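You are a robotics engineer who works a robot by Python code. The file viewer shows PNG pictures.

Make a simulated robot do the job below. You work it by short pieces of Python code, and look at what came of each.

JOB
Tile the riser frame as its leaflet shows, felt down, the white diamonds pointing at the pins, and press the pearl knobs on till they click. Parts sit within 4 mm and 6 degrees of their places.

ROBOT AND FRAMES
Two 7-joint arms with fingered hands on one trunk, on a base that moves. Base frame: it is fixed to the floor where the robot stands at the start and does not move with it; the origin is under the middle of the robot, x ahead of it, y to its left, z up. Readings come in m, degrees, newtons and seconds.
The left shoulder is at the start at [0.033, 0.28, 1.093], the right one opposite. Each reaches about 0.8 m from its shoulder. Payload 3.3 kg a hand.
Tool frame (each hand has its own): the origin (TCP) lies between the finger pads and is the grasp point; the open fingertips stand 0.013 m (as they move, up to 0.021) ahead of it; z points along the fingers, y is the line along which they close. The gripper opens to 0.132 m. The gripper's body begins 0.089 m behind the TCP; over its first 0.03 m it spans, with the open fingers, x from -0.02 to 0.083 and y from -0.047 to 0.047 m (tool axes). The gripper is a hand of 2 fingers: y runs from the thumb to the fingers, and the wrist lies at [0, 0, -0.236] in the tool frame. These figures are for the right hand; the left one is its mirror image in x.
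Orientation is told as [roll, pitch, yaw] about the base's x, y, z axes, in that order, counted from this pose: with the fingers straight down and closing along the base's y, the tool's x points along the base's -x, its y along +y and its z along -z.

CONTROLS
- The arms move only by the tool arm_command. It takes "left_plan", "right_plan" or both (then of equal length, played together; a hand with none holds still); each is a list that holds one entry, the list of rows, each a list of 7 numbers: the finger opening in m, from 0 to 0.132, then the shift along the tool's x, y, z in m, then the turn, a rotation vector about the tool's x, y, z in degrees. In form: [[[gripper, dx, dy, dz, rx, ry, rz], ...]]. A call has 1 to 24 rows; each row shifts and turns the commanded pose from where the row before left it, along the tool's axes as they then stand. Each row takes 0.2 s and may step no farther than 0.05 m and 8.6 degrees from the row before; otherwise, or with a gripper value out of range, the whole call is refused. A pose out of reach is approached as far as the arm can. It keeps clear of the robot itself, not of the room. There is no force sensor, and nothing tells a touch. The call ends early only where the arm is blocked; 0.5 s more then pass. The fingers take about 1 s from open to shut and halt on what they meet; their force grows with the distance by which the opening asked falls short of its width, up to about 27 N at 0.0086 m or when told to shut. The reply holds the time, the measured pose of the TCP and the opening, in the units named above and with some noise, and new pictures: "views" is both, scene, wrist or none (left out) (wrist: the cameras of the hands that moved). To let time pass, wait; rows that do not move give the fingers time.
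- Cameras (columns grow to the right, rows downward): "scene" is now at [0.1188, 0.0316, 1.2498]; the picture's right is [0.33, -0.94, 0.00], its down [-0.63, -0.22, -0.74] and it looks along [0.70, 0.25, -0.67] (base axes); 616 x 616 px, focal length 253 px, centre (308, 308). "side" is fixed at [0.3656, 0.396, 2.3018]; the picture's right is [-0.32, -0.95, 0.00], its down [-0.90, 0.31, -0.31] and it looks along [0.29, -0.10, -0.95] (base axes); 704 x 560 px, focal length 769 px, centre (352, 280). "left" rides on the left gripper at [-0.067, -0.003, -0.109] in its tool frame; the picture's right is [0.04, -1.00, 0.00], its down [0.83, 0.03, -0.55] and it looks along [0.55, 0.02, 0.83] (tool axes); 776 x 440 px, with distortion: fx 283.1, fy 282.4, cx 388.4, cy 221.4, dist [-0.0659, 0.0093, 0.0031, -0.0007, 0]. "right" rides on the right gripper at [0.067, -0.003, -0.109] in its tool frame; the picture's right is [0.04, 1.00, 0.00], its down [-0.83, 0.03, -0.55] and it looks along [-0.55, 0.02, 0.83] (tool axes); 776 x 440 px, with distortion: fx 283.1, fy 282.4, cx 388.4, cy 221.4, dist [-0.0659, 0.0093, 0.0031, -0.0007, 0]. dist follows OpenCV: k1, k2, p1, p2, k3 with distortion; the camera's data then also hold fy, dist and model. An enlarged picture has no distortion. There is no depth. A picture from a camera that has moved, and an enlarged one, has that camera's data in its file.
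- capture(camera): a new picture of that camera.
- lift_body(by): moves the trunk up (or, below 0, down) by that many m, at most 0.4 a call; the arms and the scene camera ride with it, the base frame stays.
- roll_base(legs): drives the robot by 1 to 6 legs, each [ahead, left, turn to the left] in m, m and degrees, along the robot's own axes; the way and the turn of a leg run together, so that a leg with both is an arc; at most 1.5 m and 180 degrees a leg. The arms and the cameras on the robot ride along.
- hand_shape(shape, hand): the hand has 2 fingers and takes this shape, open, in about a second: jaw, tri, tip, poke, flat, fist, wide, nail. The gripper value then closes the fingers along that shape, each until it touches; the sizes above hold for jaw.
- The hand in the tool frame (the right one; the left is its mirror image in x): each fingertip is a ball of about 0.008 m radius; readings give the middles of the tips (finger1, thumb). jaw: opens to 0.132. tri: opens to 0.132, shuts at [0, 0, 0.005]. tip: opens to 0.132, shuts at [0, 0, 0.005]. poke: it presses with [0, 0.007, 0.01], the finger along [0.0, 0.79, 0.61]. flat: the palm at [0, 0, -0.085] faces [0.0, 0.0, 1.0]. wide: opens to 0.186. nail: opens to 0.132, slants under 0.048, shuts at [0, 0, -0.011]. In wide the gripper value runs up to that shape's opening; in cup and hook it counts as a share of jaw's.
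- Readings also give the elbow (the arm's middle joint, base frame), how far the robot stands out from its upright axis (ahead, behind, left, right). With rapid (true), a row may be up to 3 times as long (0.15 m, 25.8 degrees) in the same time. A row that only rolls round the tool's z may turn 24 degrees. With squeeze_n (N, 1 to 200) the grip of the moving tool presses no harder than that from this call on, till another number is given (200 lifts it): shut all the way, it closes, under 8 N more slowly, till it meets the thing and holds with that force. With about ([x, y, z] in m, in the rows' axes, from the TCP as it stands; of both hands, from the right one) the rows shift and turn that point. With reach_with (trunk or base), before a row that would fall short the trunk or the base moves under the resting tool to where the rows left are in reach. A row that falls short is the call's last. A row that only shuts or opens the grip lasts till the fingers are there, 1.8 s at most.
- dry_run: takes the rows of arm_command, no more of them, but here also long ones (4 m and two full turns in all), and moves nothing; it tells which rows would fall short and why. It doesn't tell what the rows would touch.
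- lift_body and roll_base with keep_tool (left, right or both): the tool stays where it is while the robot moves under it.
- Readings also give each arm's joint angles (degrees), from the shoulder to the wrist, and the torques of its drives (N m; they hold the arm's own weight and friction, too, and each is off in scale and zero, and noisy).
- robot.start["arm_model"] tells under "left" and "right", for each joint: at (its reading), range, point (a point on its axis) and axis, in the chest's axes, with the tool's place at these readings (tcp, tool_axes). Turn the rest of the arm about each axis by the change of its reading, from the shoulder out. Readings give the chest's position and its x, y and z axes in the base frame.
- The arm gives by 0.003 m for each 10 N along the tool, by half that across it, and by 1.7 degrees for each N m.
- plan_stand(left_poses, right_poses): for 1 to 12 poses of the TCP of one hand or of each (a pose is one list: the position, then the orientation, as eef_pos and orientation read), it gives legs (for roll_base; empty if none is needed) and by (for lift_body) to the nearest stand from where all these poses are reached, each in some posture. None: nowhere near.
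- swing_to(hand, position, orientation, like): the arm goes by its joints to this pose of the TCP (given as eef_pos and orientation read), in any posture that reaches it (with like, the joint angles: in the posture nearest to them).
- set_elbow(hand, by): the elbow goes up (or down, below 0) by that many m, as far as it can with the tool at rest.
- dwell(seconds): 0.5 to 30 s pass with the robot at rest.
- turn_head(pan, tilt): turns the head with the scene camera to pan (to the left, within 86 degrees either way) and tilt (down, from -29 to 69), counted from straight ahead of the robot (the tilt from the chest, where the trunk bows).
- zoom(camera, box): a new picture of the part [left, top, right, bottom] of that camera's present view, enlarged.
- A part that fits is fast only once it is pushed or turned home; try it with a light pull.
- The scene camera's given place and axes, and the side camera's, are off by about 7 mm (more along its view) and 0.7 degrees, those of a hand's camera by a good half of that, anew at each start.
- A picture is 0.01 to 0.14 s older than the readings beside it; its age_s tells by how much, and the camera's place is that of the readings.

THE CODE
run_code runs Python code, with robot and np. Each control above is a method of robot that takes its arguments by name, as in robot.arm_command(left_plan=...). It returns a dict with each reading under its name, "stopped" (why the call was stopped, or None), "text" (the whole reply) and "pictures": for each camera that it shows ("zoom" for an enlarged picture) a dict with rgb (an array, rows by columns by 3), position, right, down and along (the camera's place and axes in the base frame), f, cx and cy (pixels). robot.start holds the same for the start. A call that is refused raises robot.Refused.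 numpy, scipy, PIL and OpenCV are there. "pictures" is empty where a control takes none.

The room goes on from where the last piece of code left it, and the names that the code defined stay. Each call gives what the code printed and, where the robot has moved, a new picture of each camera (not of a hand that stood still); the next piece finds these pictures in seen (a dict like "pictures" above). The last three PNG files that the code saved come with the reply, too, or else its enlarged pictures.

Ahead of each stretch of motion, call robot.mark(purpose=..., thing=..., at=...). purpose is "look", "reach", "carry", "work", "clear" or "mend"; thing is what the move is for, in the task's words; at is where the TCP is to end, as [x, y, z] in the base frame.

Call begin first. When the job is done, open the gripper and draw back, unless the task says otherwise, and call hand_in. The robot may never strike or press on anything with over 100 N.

Request:
begin()

```text
The code runs in /workdir/runs/start0.
t: 0.0
left_eef_pos: [0.3018, 0.279, 0.9988]
left_orientation: [0.1, 0.1, -0.1]
left_width: 0.1318
left_shape: jaw
left_fingertips: [[0.0, 0.0742, 0.0052], [0.0, -0.0756, 0.005]]
left_joint angles: [149.4, 41.3, -109.4, 124.3, -83.6, 44.1, -101.7]
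left_joint torques: [7.97, -3.51, 3.88, -3.2, 0.05, -0.03, -0.04]
left_elbow: [0.174, 0.4504, 1.2833]
right_eef_pos: [0.3454, -0.0327, 1.0117]
right_orientation: [-0.2, 0.1, 0.0]
right_width: 0.1322
right_shape: jaw
right_fingertips: [[-0.0002, 0.0737, 0.0051], [-0.0003, -0.0737, 0.0053]]
right_joint angles: [138.4, -5.9, -99.5, 80.9, -83.7, 46.1, 85.6]
right_joint torques: [9.75, 2.6, 2.05, -3.64, -0.09, -0.02, 0.0]
right_elbow: [0.2384, -0.2189, 1.2946]
trunk travel left (down, up): [-0.375, 0.386]
robot x, y, heading: [0.0009, -0.0021, -0.3]
stands out: [0.392, 0.28, 0.522, 0.336]
chest position: [0.016, 0.0027, 1.0918]
chest axes: [[0.9978, -0.0001, -0.0668], [0.0, 1.0, -0.0014], [0.0668, 0.0014, 0.9978]]
head pan, tilt: [19.5, 42.0]
at 0 s; pictures: scene, right, left, side
```

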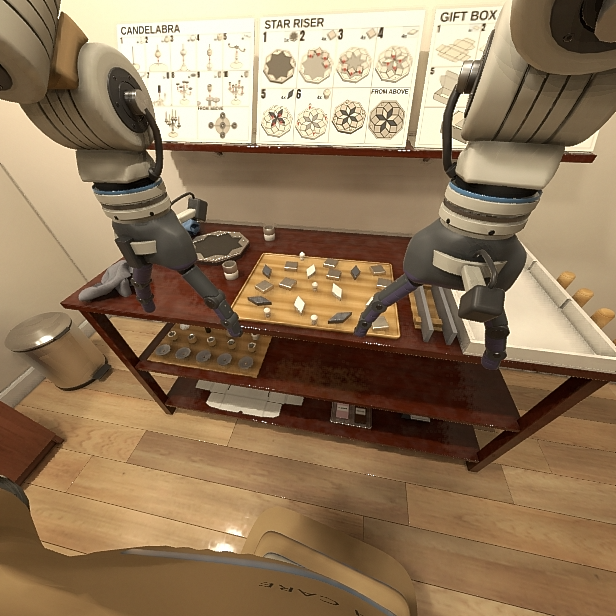

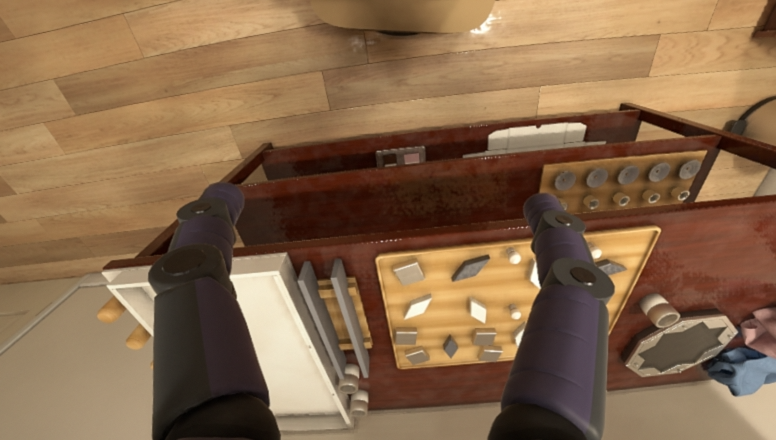

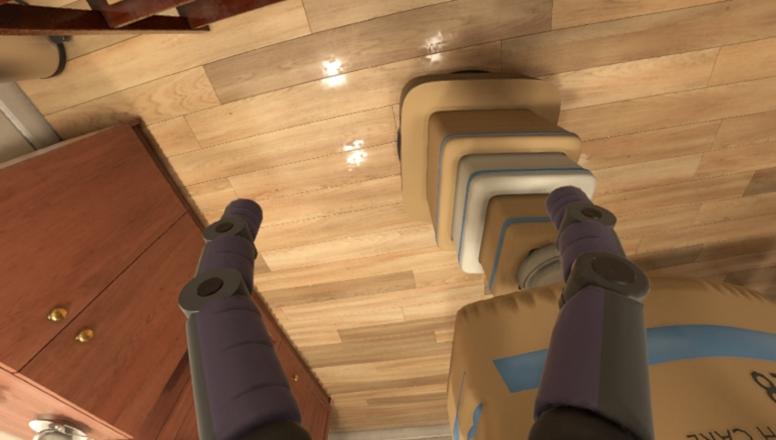

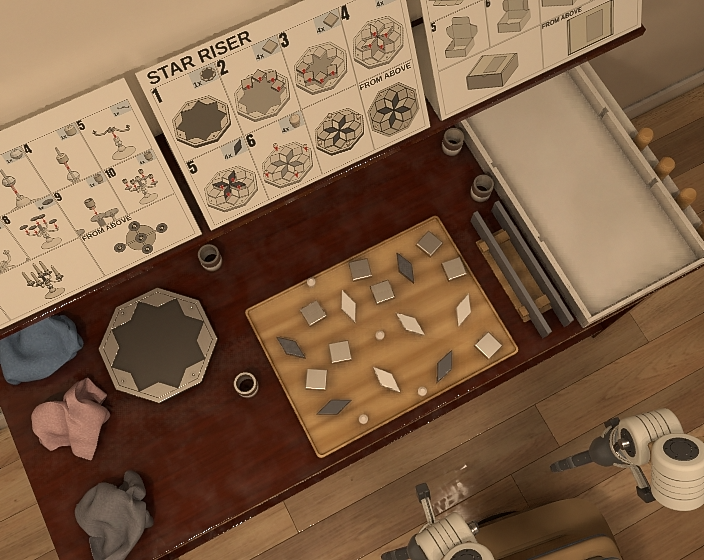

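```python
from PIL import Image
import cv2, json
def save(p,name): Image.fromarray(p['rgb']).save(name)
print(robot.start.keys())
for k,v in robot.start['pictures'].items():
    print(k,{a:b for a,b in v.items() if a!='rgb'})
z=robot.zoom(camera='scene',box=[255,5,425,155]); save(z['pictures']['zoom'],'leaf.png')
print({a:b for a,b in z['pictures']['zoom'].items() if a!='rgb'}, z['pictures']['zoom']['rgb'].shape)
z=robot.zoom(camera='side',box=[130,0,440,240]); save(z['pictures']['zoom'],'leaf2.png')
z=robot.zoom(camera='side',box=[90,275,230,415]); save(z['pictures']['zoom'],'frame.png')
print(robot.start['arm_model'])
```

```text
dict_keys(['stopped', 'text', 't', 'left_eef_pos', 'left_orientation', 'left_width', 'left_shape', 'left_fingertips', 'left_joint angles', 'left_joint torques', 'left_elbow', 'right_eef_pos', 'right_orientation', 'right_width', 'right_shape', 'right_fingertips', 'right_joint angles', 'right_joint torques', 'right_elbow', 'trunk travel left (down, up)', 'robot x, y, heading', 'stands out', 'chest position', 'chest axes', 'head pan, tilt', 'pictures', 'arm_model'])
scene {'position': array([0.1188, 0.0316, 1.2498]), 'right': array([ 3.333e-01, -9.428e-01,  2.000e-04]), 'down': array([-0.6333, -0.224 , -0.7408]), 'along': array([ 0.6985,  0.2468, -0.6717]), 'f': 253.2, 'cx': 308.0, 'cy': 308.0, 'age_s': 0.039}
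right {'position': array([ 0.2778, -0.0335,  1.1183]), 'right': array([-0.0415,  0.9992, -0.0016]), 'down': array([0.8331, 0.0355, 0.5519]), 'along': array([ 0.5515,  0.0215, -0.834 ]), 'f': 283.1, 'cx': 388.4, 'cy': 221.4, 'fy': 282.4, 'dist': array([-0.0659,  0.0093,  0.0031, -0.0007,  0.    ]), 'model': 'radial', 'age_s': 0.05}
left {'position': array([0.3684, 0.2754, 1.1065]), 'right': array([-4.040e-02, -9.992e-01, -8.000e-04]), 'down': array([-0.8321,  0.0333,  0.5536]), 'along': array([-0.5531,  0.023 , -0.8328]), 'f': 283.1, 'cx': 388.4, 'cy': 221.4, 'fy': 282.4, 'dist': array([-0.0659,  0.0093,  0.0031, -0.0007,  0.    ]), 'model': 'radial', 'age_s': 0.021}
side {'position': array([0.3656, 0.396 , 2.3018]), 'right': array([-0.3207, -0.9472,  0.    ]), 'down': array([-0.902 ,  0.3053, -0.3053]), 'along': array([ 0.2892, -0.0979, -0.9523]), 'f': 769.3, 'cx': 352.0, 'cy': 280.0, 'age_s': 0.097}
{'position': array([0.1188, 0.0316, 1.2498]), 'right': array([ 3.333e-01, -9.428e-01,  2.000e-04]), 'down': array([-0.6333, -0.224 , -0.7408]), 'along': array([ 0.6985,  0.2468, -0.6717]), 'f': 917.6, 'cx': 192.0, 'cy': 1116.0, 'age_s': 0.039} (616, 616, 3)
{'left': {'at': [149.42, 41.26, -109.43, 124.31, -83.61, 44.13, -101.68], 'range': [[-66.0, 170.0], [-23.0, 147.0], [-147.0, 147.0], [2.0, 144.0], [-84.0, 84.0], [-115.0, 115.0], [-172.0, 172.0]], 'point': [[0.0162, 0.2126, 0.0011], [0.0162, 0.2787, 0.0012], [0.0495, 0.3362, 0.0579], [0.144, 0.4504, 0.2007], [0.2184, 0.2649, 0.2093], [0.2701, 0.275, 0.162], [0.2739, 0.2752, 0.1071]], 'axis': [[0.0001, -1.0, -0.0014], [-0.8627, -0.0008, 0.5058], [-0.3802, -0.6586, -0.6494], [0.7026, 0.251, -0.6658], [-0.6531, -0.1441, -0.7435], [-0.2027, 0.9792, -0.0117], [-0.069, -0.0023, 0.9976]], 'slides': [False, False, False, False, False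, False, False], 'tcp': [0.2864, 0.2756, -0.0738], 'tool_axes': [[-0.9976, -0.0006, -0.069], [-0.0008, 1.0, 0.0023], [0.069, 0.0023, -0.9976]]}, 'right': {'at': [138.45, -5.92, -99.48, 80.87, -83.73, 46.09, 85.57], 'range': [[-66.0, 170.0], [-23.0, 147.0], [-147.0, 147.0], [2.0, 144.0], [-84.0, 84.0], [-115.0, 115.0], [-172.0, 172.0]], 'point': [[0.0163, -0.2157, 0.0005], [0.0163, -0.2818, 0.0004], [0.0737, -0.2728, 0.0656], [0.2093, -0.2242, 0.2126], [0.2591, -0.0307, 0.2218], [0.3132, -0.0345, 0.1764], [0.317, -0.0344, 0.1215]], 'axis': [[0.0001, -1.0, -0.0014], [0.7506, 0.001, -0.6608], [0.6573, 0.1022, 0.7467], [-0.7516, 0.1629, 0.6392], [0.64, -0.0548, 0.7664], [0.0768, 0.997, 0.0072], [0.0691, 0.0018, -0.9976]], 'slides': [False, False, False, False, False, False, False], 'tcp': [0.3295, -0.0341, -0.0594], 'tool_axes': [[-0.9976, -0.0001, -0.0691], [-0.0003, 1.0, 0.0018], [0.0691, 0.0018, -0.9976]]}}
at 0 s; pictures: leaf.png, leaf2.png, frame.png
```

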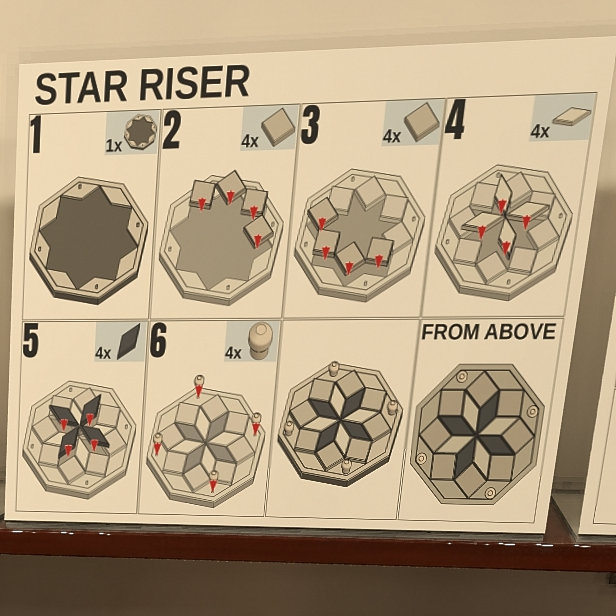

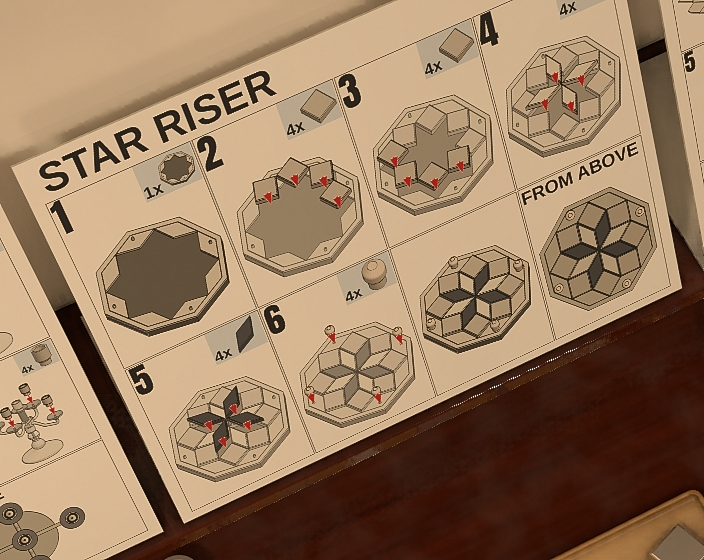

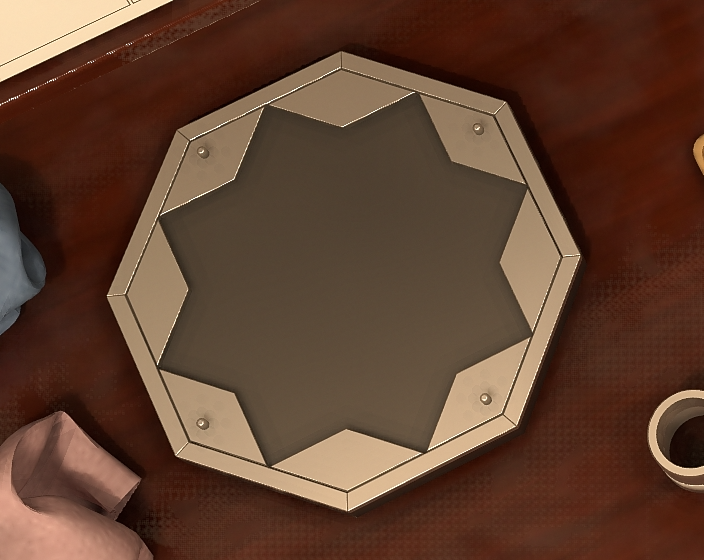

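```python
zf=z['pictures']['zoom']
z=robot.zoom(camera='scene',box=[362,82,412,142]); save(z['pictures']['zoom'],'a.png')
z=robot.zoom(camera='side',box=[240,205,525,465]); save(z['pictures']['zoom'],'b.png'); ztray=z['pictures']['zoom']
z=robot.zoom(camera='scene',box=[225,215,410,370]); save(z['pictures']['zoom'],'c.png'); ztray_s=z['pictures']['zoom']
```

```text
at 0 s; pictures: a.png, b.png, c.png
```

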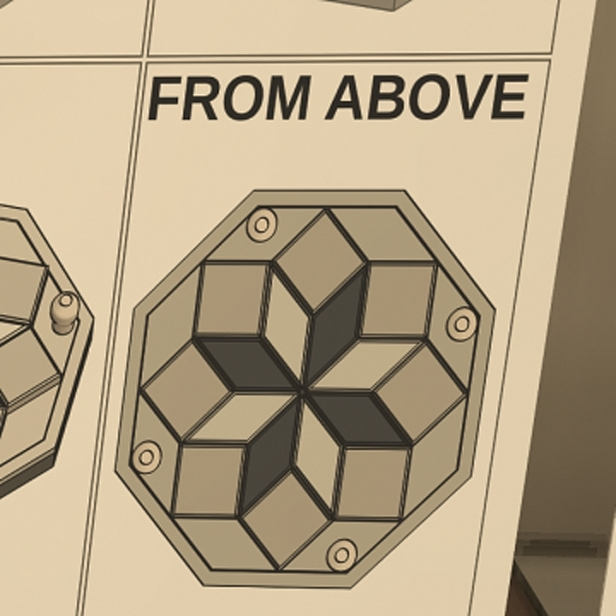

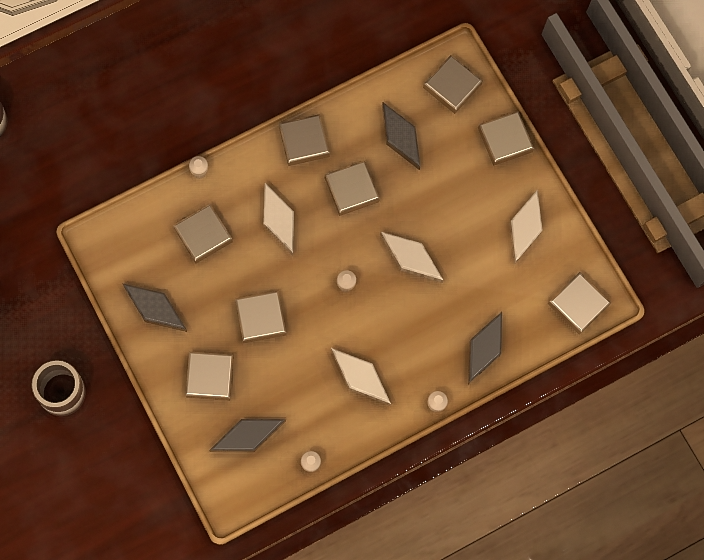

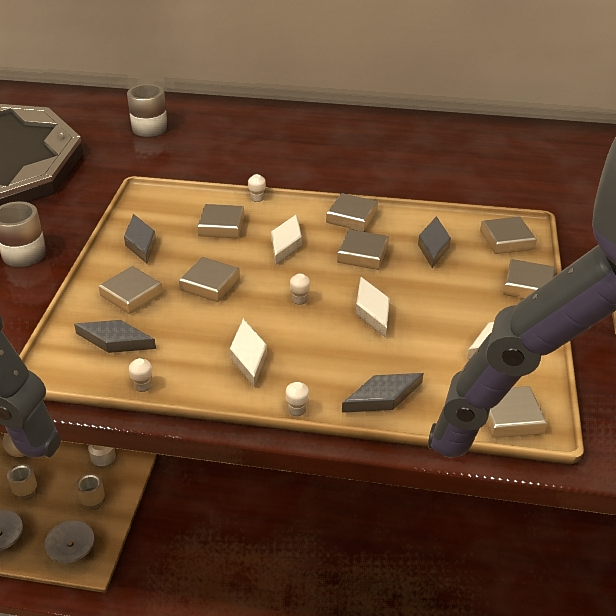

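```python
Z={}
for i,b in enumerate([[240,255,345,375],[300,320,440,440],[340,220,505,340]]):
    z=robot.zoom(camera='side',box=b); save(z['pictures']['zoom'],f's{i}.png'); Z[f's{i}']=z['pictures']['zoom']
```

```text
at 0 s; pictures: s0.png, s1.png, s2.png
```

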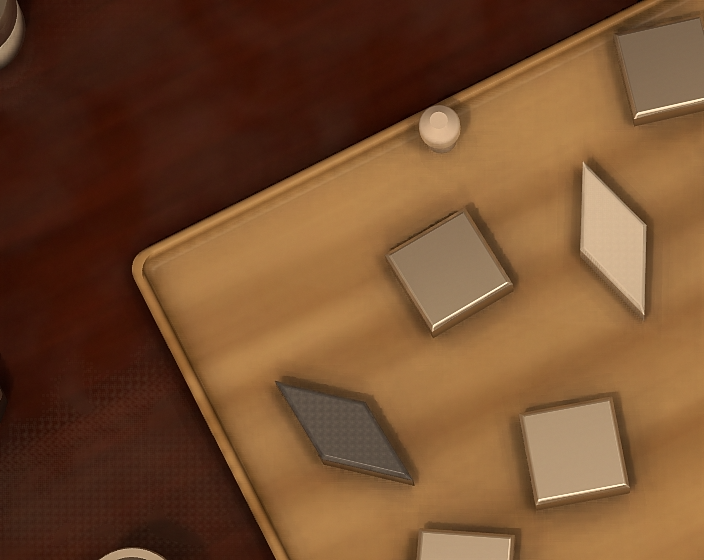

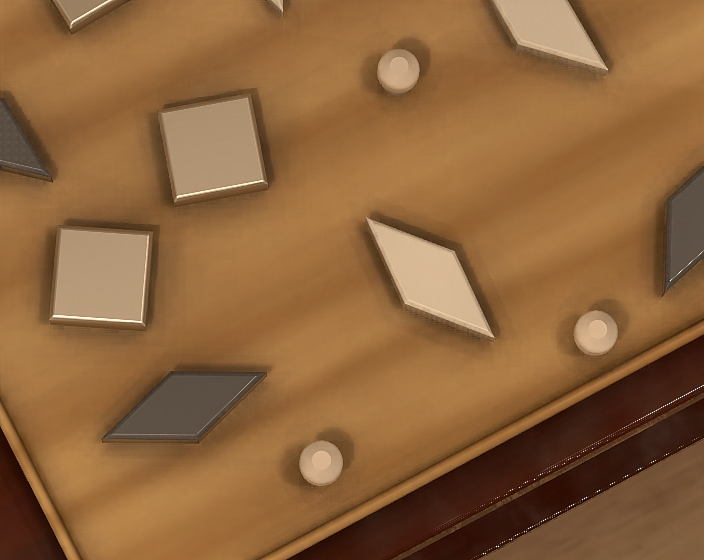

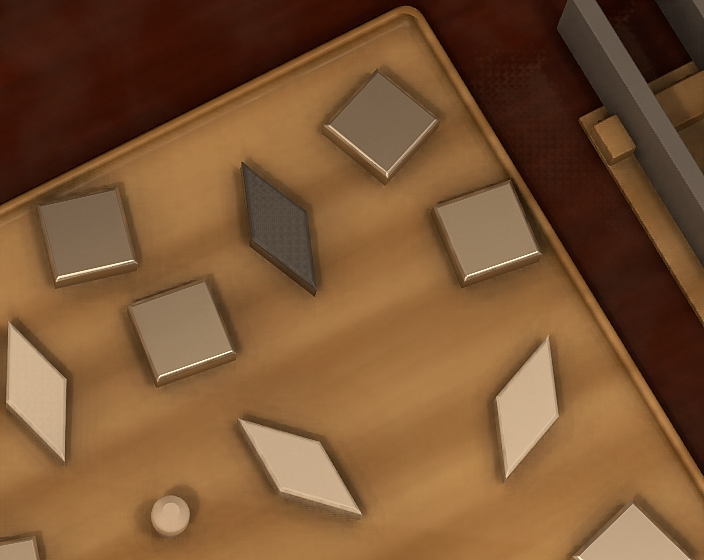

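```python
for i,b in enumerate([[240,260,305,325],[285,245,350,310],[335,250,400,315]]):
    z=robot.zoom(camera='scene',box=b); save(z['pictures']['zoom'],f'c{i}.png'); Z[f'c{i}']=z['pictures']['zoom']
```

```text
at 0 s; pictures: c0.png, c1.png, c2.png
```

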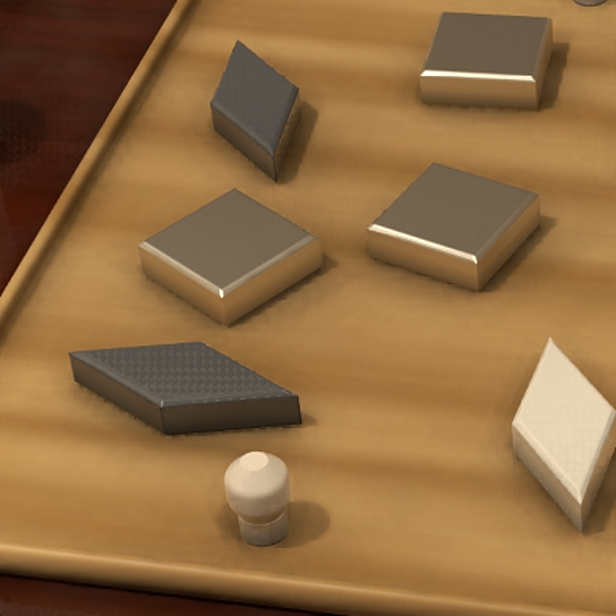

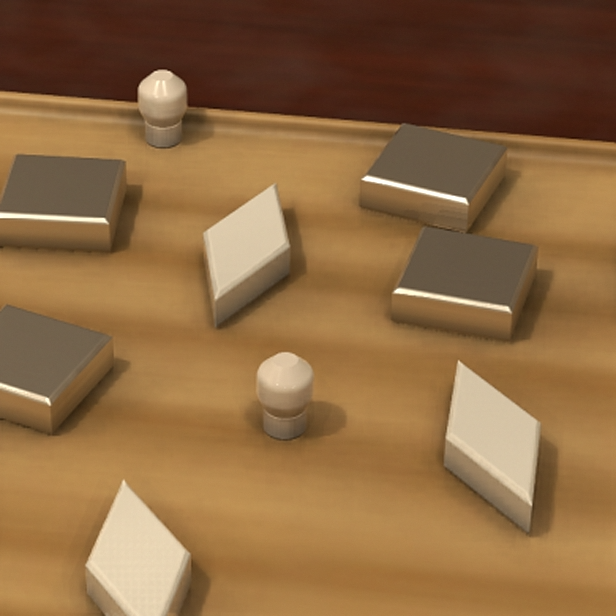

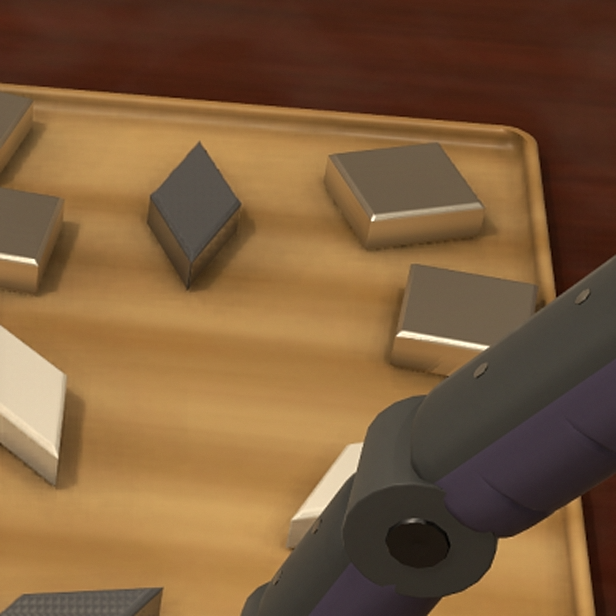

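```python
from scipy.spatial.transform import Rotation as Rot
from scipy.optimize import least_squares
np.set_printoptions(precision=4,suppress=True,linewidth=150)
def camR(p):
    M=np.array([p['right'],p['down'],p['along']],float).T
    u,s,vt=np.linalg.svd(M); return u@vt
def ray(p,uv):
    uv=np.asarray(uv,float)
    if 'dist' in p and p['dist'] is not None:
        K=np.array([[p['f'],0,p['cx']],[0,p.get('fy',p['f']),p['cy']],[0,0,1]])
        n=cv2.undistortPointsIter(uv.reshape(1,1,2),K,np.array(p['dist'],float),None,None,(3,50,1e-9)).ravel()
    else: n=np.array([(uv[0]-p['cx'])/p['f'],(uv[1]-p['cy'])/p.get('fy',p['f'])])
    d=camR(p)@np.array([n[0],n[1],1]); return np.array(p['position'],float),d/np.linalg.norm(d)
def proj(p,X):
    X=np.atleast_2d(np.asarray(X,float)); c=(X-np.array(p['position']))@camR(p)
    x=c[:,0]/c[:,2]; y=c[:,1]/c[:,2]
    if 'dist' in p and p['dist'] is not None:
        k1,k2,p1,p2,k3=p['dist']; r2=x*x+y*y; k=1+k1*r2+k2*r2*r2+k3*r2**3
        x,y=x*k+2*p1*x*y+p2*(r2+2*x*x), y*k+p1*(r2+2*y*y)+2*p2*x*y
    return np.stack([p['f']*x+p['cx'],p.get('fy',p['f'])*y+p['cy']],1)
def onz(p,uv,z):
    o,d=ray(p,uv); return o+d*(z-o[2])/d[2]
def tri(*obs):
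    A=np.zeros((3,3));b=np.zeros(3);R=[]
    for p,uv in obs:
        o,d=ray(p,uv);M=np.eye(3)-np.outer(d,d);A+=M;b+=M@o;R.append((o,M))
    X=np.linalg.solve(A,b); return X,[round(float(np.linalg.norm(M@(X-o))),4) for o,M in R]
S0=robot.start['pictures']
# knob tops
for a,b in [((198,164),(257,177)),((346,278),(300,277)),((311,459),(140,361)),((438,398),(297,385))]:
    print(tri((ztray,a),(ztray_s,b)))
# tray corners
for a,b in [((60,230),(128,179)),((468,25),(553,213)),((643,316),(580,459))]:
    print(tri((ztray,a),(ztray_s,b)))
print('right')
for a,b,c in [((346,278),(300,277),(515,313)),((438,398),(297,385),(514,257))]:
    print(tri((ztray,a),(S0['right'],c)),tri((ztray_s,b),(S0['right'],c)))
z=robot.zoom(camera='scene',box=[185,215,260,290]); save(z['pictures']['zoom'],'c0.png'); Z['fs']=z['pictures']['zoom']
z=robot.zoom(camera='right',box=[600,290,760,400]); save(z['pictures']['zoom'],'c1.png'); Z['fr']=z['pictures']['zoom']
z=robot.zoom(camera='right',box=[370,230,580,380]); save(z['pictures']['zoom'],'c2.png'); Z['tr']=z['pictures']['zoom']
```

```text
(array([0.8503, 0.3171, 0.7956]), [0.0052, 0.0052])
(array([0.6997, 0.22  , 0.7949]), [0.0054, 0.0054])
(array([0.5523, 0.3063, 0.7926]), [0.0051, 0.0051])
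(array([0.5664, 0.178 , 0.7947]), [0.0051, 0.0051])
(array([0.8366, 0.4627, 0.7728]), [0.004, 0.004])
(array([0.9053, 0.0175, 0.7823]), [0.0064, 0.0064])
(array([ 0.5781, -0.0356,  0.7782]), [0.0068, 0.0068])
right
(array([0.7012, 0.2228, 0.7759]), [0.0001, 0.0001]) (array([0.6843, 0.2104, 0.7997]), [0.0079, 0.0079])
(array([0.5661, 0.1802, 0.7741]), [0.0008, 0.0008]) (array([0.5471, 0.1659, 0.8072]), [0.0076, 0.0076])
at 0 s; pictures: c0.png, c1.png, c2.png
```

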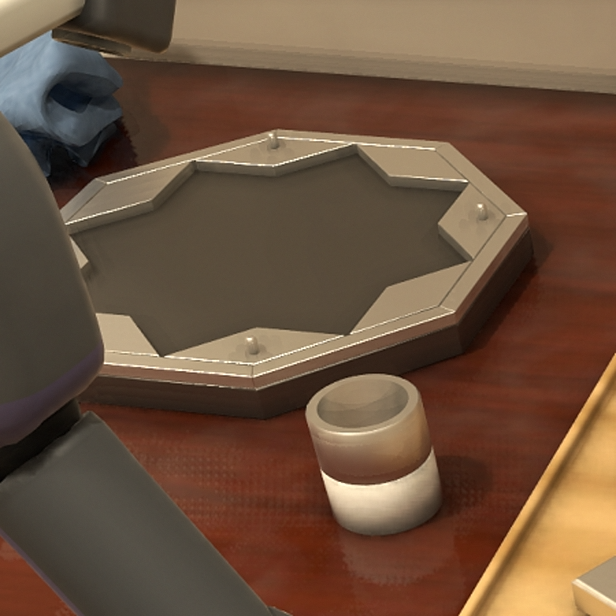

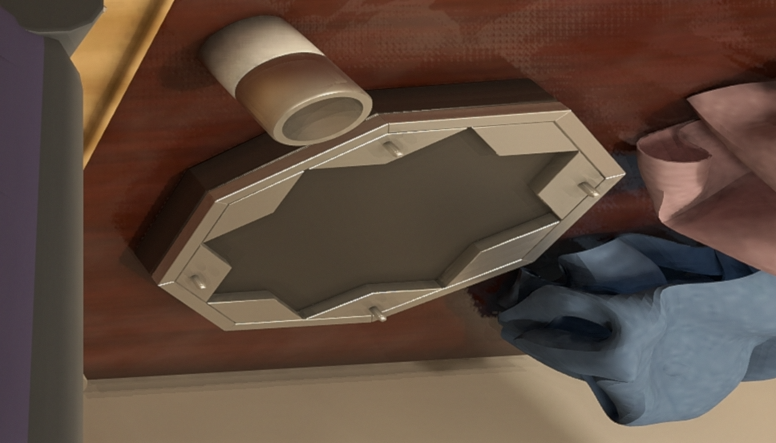

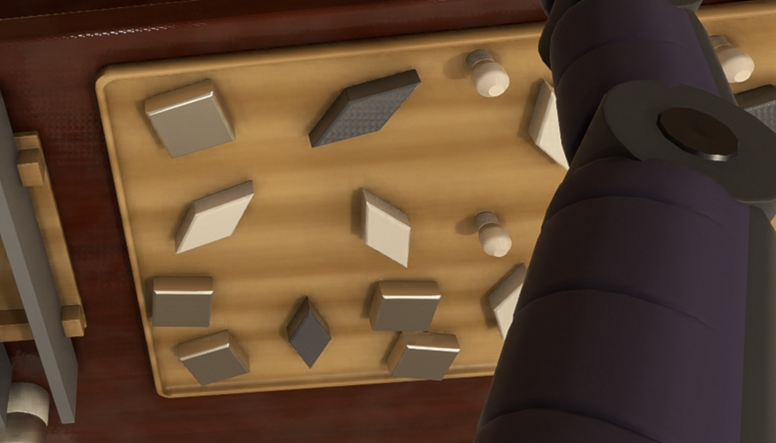

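```python
pins_side=[(202,151),(478,128),(486,398),(202,424)]
pins_scene=[(273,133),(482,206),(252,339),None]
pins_right=[(383,318),(203,286),(399,154),(596,193)]
for a,b,c in zip(pins_side,pins_scene,pins_right):
    print(tri((zf,a),(Z['fr'],c)), tri((zf,a),(Z['fs'],b)) if b else None)
zt=0.78
for n,uv in dict(edge1=(290,478),edge2=(560,335),cup1=(245,384),cup2=(209,257),cup3=(482,187),back=(200,283),back2=(430,160),shelf=(210,232),shelf2=(430,133),tl=(0,405),tl2=(62,555)).items():
    print(n,onz(S0['side'],uv,0.76))
for P in ([0.83,0.62,0.79],[0.9,0.62,0.79],[0.88,0.07,0.78],[0.6,0.0,0.78]):
    for yaw in (0,90,-90):
        r=robot.plan_stand(left_poses=[P+[0,0,yaw]]); print(P,yaw,r['text'])
```

```text
(array([0.9075, 0.7076, 0.7866]), [0.0023, 0.0023]) (array([0.9114, 0.7028, 0.789 ]), [0.0041, 0.0041])
(array([0.8749, 0.5708, 0.7861]), [0.0016, 0.0016]) (array([0.878 , 0.5661, 0.7894]), [0.0044, 0.0044])
(array([0.7384, 0.6034, 0.7858]), [0.0019, 0.0019]) (array([0.7426, 0.5992, 0.7876]), [0.0042, 0.0042])
(array([0.7704, 0.7407, 0.7854]), [0.0026, 0.0026]) None
edge1 [0.4896 0.4813 0.76  ]
edge2 [ 0.584  -0.1298  0.76  ]
cup1 [0.6943 0.5126 0.76  ]
cup2 [0.9799 0.5089 0.76  ]
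cup3 [ 0.9451 -0.1007  0.76  ]
back [0.93   0.5422 0.76  ]
back2 [ 1.0428 -0.0157  0.76  ]
shelf [1.0341 0.4916 0.76  ]
shelf2 [ 1.1056 -0.0391  0.76  ]
tl [0.8109 0.9887 0.76  ]
tl2 [0.4929 0.931  0.76  ]
[0.83, 0.62, 0.79] 0 legs: [[0.225, 0.225, 0.0], [0.0, 0.0, -30.0]]
by: -0.1
[0.83, 0.62, 0.79] 90 legs: [[0.225, 0.225, 0.0], [0.0, 0.0, -30.0]]
by: -0.1
[0.83, 0.62, 0.79] -90 legs: [[0.225, 0.225, 0.0], [0.0, 0.0, -30.0]]
by: -0.1
[0.9, 0.62, 0.79] 0 legs: [[0.225, 0.225, 0.0], [0.0, 0.0, -60.0]]
by: 0.0
[0.9, 0.62, 0.79] 90 legs: [[0.225, 0.225, 0.0], [0.0, 0.0, -60.0]]
by: 0.0
[0.9, 0.62, 0.79] -90 legs: [[0.225, 0.225, 0.0], [0.0, 0.0, -60.0]]
by: 0.0
[0.88, 0.07, 0.78] 0 legs: [[0.3, -0.225, 0.0], [0.0, 0.0, -30.0]]
by: 0.0
[0.88, 0.07, 0.78] 90 legs: [[0.3, -0.225, 0.0], [0.0, 0.0, -30.0]]
by: 0.0
[0.88, 0.07, 0.78] -90 legs: [[0.3, -0.225, 0.0], [0.0, 0.0, -30.0]]
by: 0.0
[0.6, 0.0, 0.78] 0 legs: [[0.15, -0.15, 0.0]]
by: 0.0
[0.6, 0.0, 0.78] 90 legs: [[0.15, -0.15, 0.0]]
by: 0.0
[0.6, 0.0, 0.78] -90 legs: [[0.15, -0.15, 0.0]]
by: 0.0
at 0 s; pictures: scene, side
```

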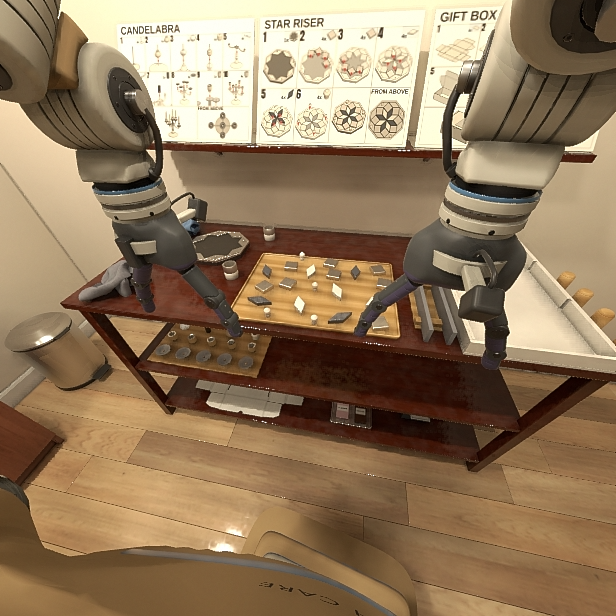

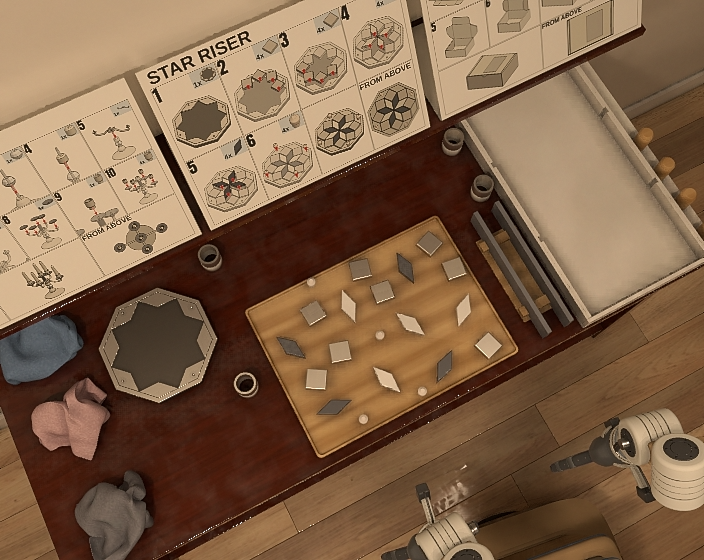

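```python
a=np.radians(8.8); U=np.array([np.cos(a),np.sin(a),0]); V=np.array([-np.sin(a),np.cos(a),0])
def uvz(X): return np.array([X@U,X@V,X[2]])
lf=dict(S0['scene']); lf.update(f=917.6,cx=192.,cy=1116.)
zl=robot.zoom(camera='side',box=[130,0,440,240])['pictures']['zoom']
for a_,b_ in [((5,521),(185,523)),((546,535),(682,289)),((20,65),(12,165))]:
    X,e=tri((lf,a_),(zl,b_)); print(X,e,uvz(X))
z=robot.zoom(camera='left',box=[370,40,650,320]); save(z['pictures']['zoom'],'c0.png'); Z['bl']=z['pictures']['zoom']
z=robot.zoom(camera='scene',box=[130,340,500,616]); save(z['pictures']['zoom'],'c1.png'); Z['bs']=z['pictures']['zoom']
z=robot.zoom(camera='right',box=[230,0,700,230]); save(z['pictures']['zoom'],'c2.png'); Z['br']=z['pictures']['zoom']
```

```text
[0.8867 0.4651 1.108 ] [0.0023, 0.0023] [0.9474 0.3239 1.108 ]
[0.9478 0.0519 1.1119] [0.0037, 0.0037] [ 0.9446 -0.0937  1.1119]
[1.0336 0.4888 1.3686] [0.0002, 0.0002] [1.0962 0.3249 1.3686]
at 0 s; pictures: c0.png, c1.png, c2.png
```

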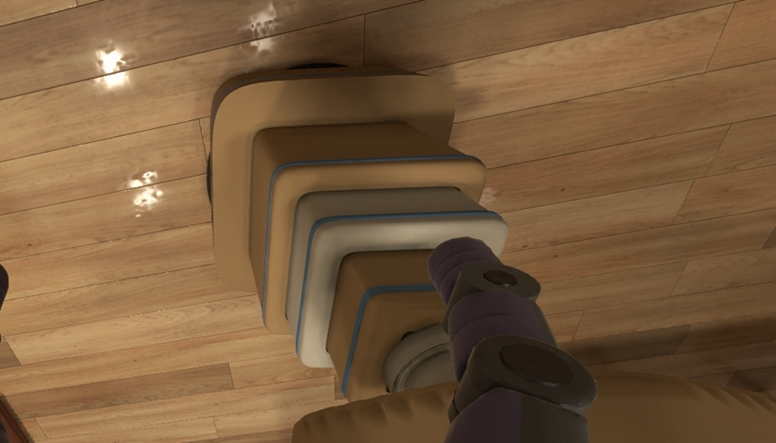

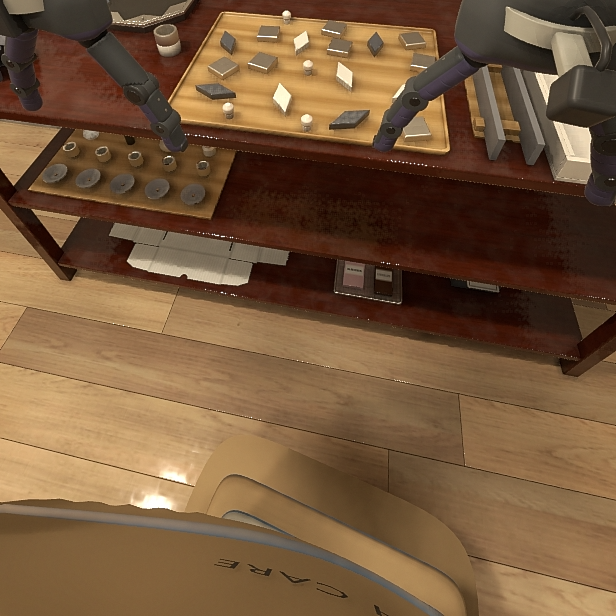

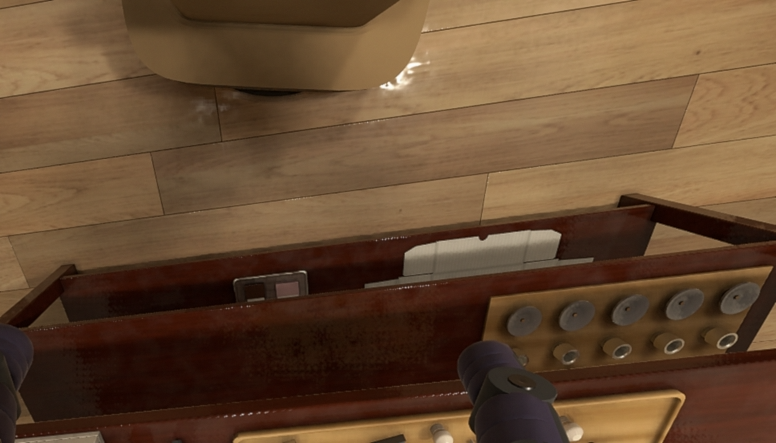

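```python
for h in (0.05,0.1,0.15,0.2,0.25,0.3):
    print(h,'front(r)',onz(Z['br'],(270,88),h)[:2],'front(l)',onz(Z['bl'],(330,74),h)[:2],'left(l)',onz(Z['bl'],(213,170),h)[:2],'left(r)',onz(Z['br'],(428,5),h)[:2],'right(r)',onz(Z['br'],(124,5),h)[:2],'front(s)',onz(Z['bs'],(340,466),h)[:2])
print(uvz(onz(Z['bs'],(68,280),0)),uvz(onz(Z['bs'],(570,377),0)),uvz(onz(Z['br'],(625,196),0)),uvz(onz(Z['br'],(70,265),0)))
# shelf edge
sh=robot.zoom(camera='scene',box=[150,110,290,250])['pictures']['zoom']; save(sh,'c0.png')
sh2=robot.zoom(camera='side',box=[100,170,300,330])['pictures']['zoom']; save(sh2,'c1.png')
sh3=robot.zoom(camera='scene',box=[70,130,270,340])['pictures']['zoom']; save(sh3,'c2.png')
```

```text
0.05 front(r) [0.2481 0.0002] front(l) [ 0.2482 -0.0302] left(l) [0.0388 0.2397] left(r) [0.1067 0.2919] right(r) [ 0.1305 -0.2857] front(s) [ 0.2912 -0.0084]
0.1 front(r) [ 0.2495 -0.0014] front(l) [ 0.2539 -0.0158] left(l) [0.0544 0.2414] left(r) [0.1147 0.2767] right(r) [ 0.1374 -0.2739] front(s) [ 0.284  -0.0068]
0.15 front(r) [ 0.2509 -0.003 ] front(l) [ 0.2595 -0.0013] left(l) [0.07   0.2431] left(r) [0.1227 0.2615] right(r) [ 0.1443 -0.2621] front(s) [ 0.2768 -0.0051]
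0.2 front(r) [ 0.2523 -0.0045] front(l) [0.2652 0.0132] left(l) [0.0856 0.2448] left(r) [0.1307 0.2462] right(r) [ 0.1512 -0.2503] front(s) [ 0.2696 -0.0034]
0.25 front(r) [ 0.2537 -0.0061] front(l) [0.2709 0.0276] left(l) [0.1012 0.2465] left(r) [0.1387 0.231 ] right(r) [ 0.1581 -0.2385] front(s) [ 0.2624 -0.0018]
0.3 front(r) [ 0.2551 -0.0077] front(l) [0.2766 0.0421] left(l) [0.1168 0.2482] left(r) [0.1467 0.2158] right(r) [ 0.165  -0.2267] front(s) [ 0.2553 -0.0001]
[0.5687 0.7979 0.    ] [ 0.5771 -0.6177  0.    ] [0.5571 0.8081 0.    ] [ 0.5709 -0.6023  0.    ]
at 0 s; pictures: c0.png, c1.png, c2.png
```

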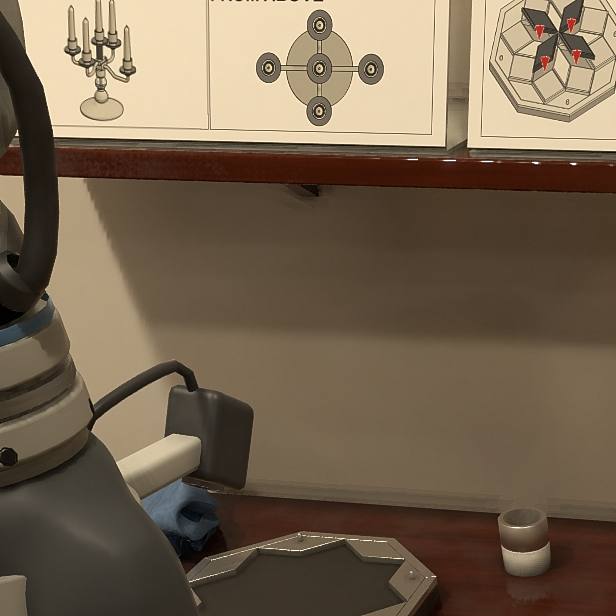

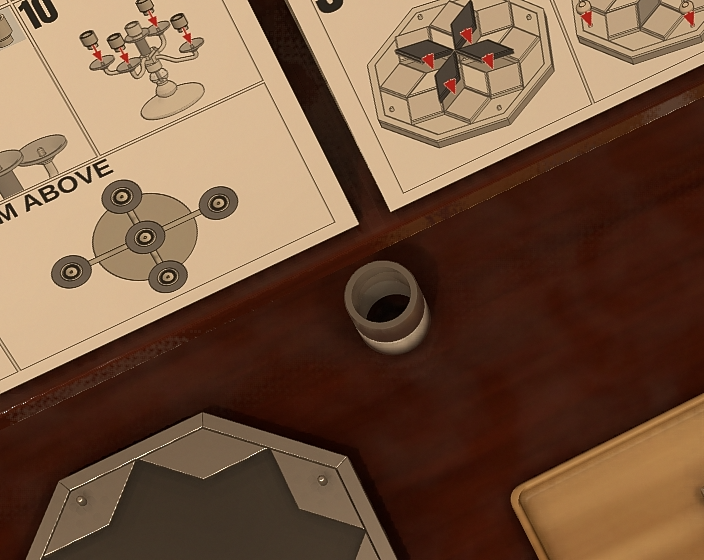

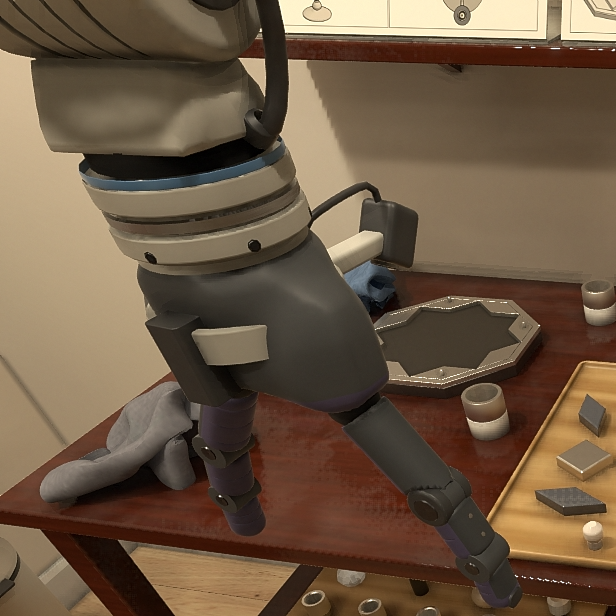

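```python
AM=robot.start['arm_model']['left']
q0=np.array(AM['at']); QR=np.array(AM['range']); JP=np.array(AM['point']); JA=np.array(AM['axis']); JA/=np.linalg.norm(JA,axis=1)[:,None]
TCP0=np.array(AM['tcp']); TR0=np.array(AM['tool_axes']).T
def fk(q):
    q=np.atleast_2d(q); n=len(q); R=np.tile(np.eye(3),(n,1,1)); t=np.zeros((n,3)); P=[];A=[]
    for i in range(7):
        P.append(R@JP[i]+t); A.append(R@JA[i])
        Ri=Rot.from_rotvec(np.radians(q[:,i]-q0[i])[:,None]*JA[i]).as_matrix()
        t=t+np.einsum('nij,nj->ni',R,JP[i]-Ri@JP[i]); R=R@Ri
    return R@TCP0+t,R@TR0,np.stack(P,1),np.stack(A,1)
qm=QR.mean(1); qh=(QR[:,1]-QR[:,0])/2
def ik(p,Rm,q,it=60):
    q=np.array(q,float).copy()
    for k in range(it):
        x,R,P,A=fk(q)
        e=np.concatenate([p-x,0.25*Rot.from_matrix(Rm@R.transpose(0,2,1)).as_rotvec()],1)
        J=np.concatenate([np.cross(A,x[:,None]-P),0.25*A],2).transpose(0,2,1)
        Jp=J.transpose(0,2,1)@np.linalg.inv(J@J.transpose(0,2,1)+2e-4*np.eye(6))
        s=(q-qm)/qh; g=-0.3*s**5*(k<it-10)
        dq=np.einsum('nij,nj->ni',Jp,e)+np.einsum('nij,nj->ni',np.eye(7)-Jp@J,g)
        dq*=np.minimum(1,0.3/(np.abs(dq).max(1)+1e-9))[:,None]
        q=np.clip(q+np.degrees(dq),QR[:,0],QR[:,1])
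    x,R,P,A=fk(q); err=np.linalg.norm(p-x,axis=1)+0.25*Rot.from_matrix(Rm@R.transpose(0,2,1)).magnitude()
    return q,err,P
R00=np.diag([-1.,1,-1])
def Rori(o): return Rot.from_euler('xyz',o,degrees=True).as_matrix()@R00
def oriR(R): return Rot.from_matrix(R@R00.T).as_euler('xyz',degrees=True)
def Rz(a): return Rot.from_euler('z',a,degrees=True).as_matrix()
CH0=np.array(robot.start['chest axes']).T; CP0=np.array(robot.start['chest position'])
zt=0.765
sq=[[(452,56),(481,82),(457,108),(426,83)],[(480,121),(520,112),(533,150),(493,159)],[(280,119),(321,115),(328,154),(288,160)],[(325,173),(365,162),(379,199),(339,209)],[(175,223),(212,205),(231,240),(195,259)],[(237,296),(280,291),(286,333),(243,337)],[(189,352),(232,354),(229,397),(186,394)],[(580,273),(609,302),(581,331),(552,302)]]
di=dict(W1=[(265,181),(293,252)],W2=[(381,232),(443,279)],W3=[(538,191),(515,261)],W4=[(331,347),(391,403)],D1=[(384,101),(420,167)],D2=[(123,282),(187,329)],D3=[(210,450),(285,418)],D4=[(502,312),(469,382)])
parts={}
for i,c in enumerate(sq):
    X=np.array([onz(ztray,u,zt) for u in c]); E=np.roll(X,-1,0)-X
    ang=np.degrees(np.angle(np.sum(np.exp(4j*np.arctan2(E[:,1],E[:,0])))))/4
    parts[f'S{i+1}']=[*X.mean(0)[:2],ang]; print(f'S{i+1}',np.array(parts[f'S{i+1}']),np.linalg.norm(E,axis=1).mean())
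for k,c in di.items():
    X=np.array([onz(ztray,u,zt) for u in c]); E=X[0]-X[1]
    parts[k]=[*X.mean(0)[:2],(np.degrees(np.arctan2(E[1],E[0]))+90)%180-90]; print(k,np.array(parts[k]),np.linalg.norm(E),np.linalg.norm(E)/1.848)
for k,u in dict(K1=(198,164),K2=(346,278),K3=(311,459),K4=(438,398)).items():
    parts[k]=[*onz(ztray,u,zt+0.015)[:2],0]; print(k,np.array(parts[k]))
tips=np.array([onz(zf,u,0.78) for u in [(266,105),(417,92),(527,185),(531,337),(425,452),(270,467),(158,369),(159,216)]])
reent=np.array([onz(zf,u,0.78) for u in [(343,127),(452,161),(500,263),(456,374),(347,429),(234,393),(188,289),(234,180)]])
FC=tips.mean(0); print(FC,reent.mean(0),np.linalg.norm(tips-FC,axis=1),np.linalg.norm(reent-FC,axis=1))
print(np.degrees(np.arctan2(*(tips-FC)[:,1::-1].T)),np.degrees(np.arctan2(*(reent-FC)[:,1::-1].T)))
pp=np.array([onz(zf,u,0.787) for u in pins_side]); print(np.linalg.norm((pp-FC)[:,:2],axis=1),np.degrees(np.arctan2(*(pp-FC)[:,1::-1].T)))
```

```text
S1 [ 0.8571  0.0545 28.5581] 0.03868291614680426
S2 [ 0.7886  0.0252 -4.1688] 0.040712996570376636
S3 [  0.8506   0.2133 -10.0456] 0.04096744558191916
S4 [ 0.7886  0.1856 -1.2839] 0.039794309184470654
S5 [0.7908 0.3363 9.55  ] 0.03981716864200313
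S6 [  0.6961   0.3089 -11.4903] 0.040684752875674066
S7 [  0.6576   0.3735 -21.9727] 0.04024857254850829
S8 [ 0.6104  0.0186 25.1854] 0.039004372678140484
W1 [0.7821 0.2625 2.1485] 0.07608740792948478 0.04117283978868223
W2 [ 0.7044  0.1545 32.7685] 0.07444492998179279 0.04028405302045064
W3 [  0.6967   0.0399 -38.5543] 0.07426192937408894 0.0401850267175806
W4 [ 0.6114  0.2392 27.6584] 0.076547149320384 0.04142161759761039
D1 [0.823  0.1217 7.6483] 0.07614753183599343 0.041205374370126314
D2 [ 0.7366  0.4019 34.9108] 0.07670452005899175 0.04150677492369684
D3 [  0.593    0.3568 -85.5838] 0.0752226425678874 0.04070489316444123
D4 [  0.5989   0.1191 -45.347 ] 0.07465481586607486 0.04039762763315739
K1 [0.8526 0.321  0.    ]
K2 [0.7004 0.2232 0.    ]
K3 [0.5506 0.3096 0.    ]
K4 [0.5659 0.1805 0.    ]
[0.8248 0.6548 0.78  ] [0.8248 0.6548 0.78  ] [0.1016 0.1015 0.1014 0.1013 0.1011 0.1013 0.1016 0.1016] [0.0785 0.0786 0.0786 0.0781 0.0783 0.0783 0.0787 0.0783]
[   8.9828  -35.9078  -80.7946 -126.7698 -170.9947  144.44     99.3156   53.4201] [ -13.8268  -58.7183 -103.8228 -148.73    166.6904  121.1416   76.2265   31.5146]
[0.0989 0.0993 0.1    0.0993] [  31.3127  -59.0012 -148.2873  121.9264]
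at 0 s; pictures: none, as the robot has not moved
```

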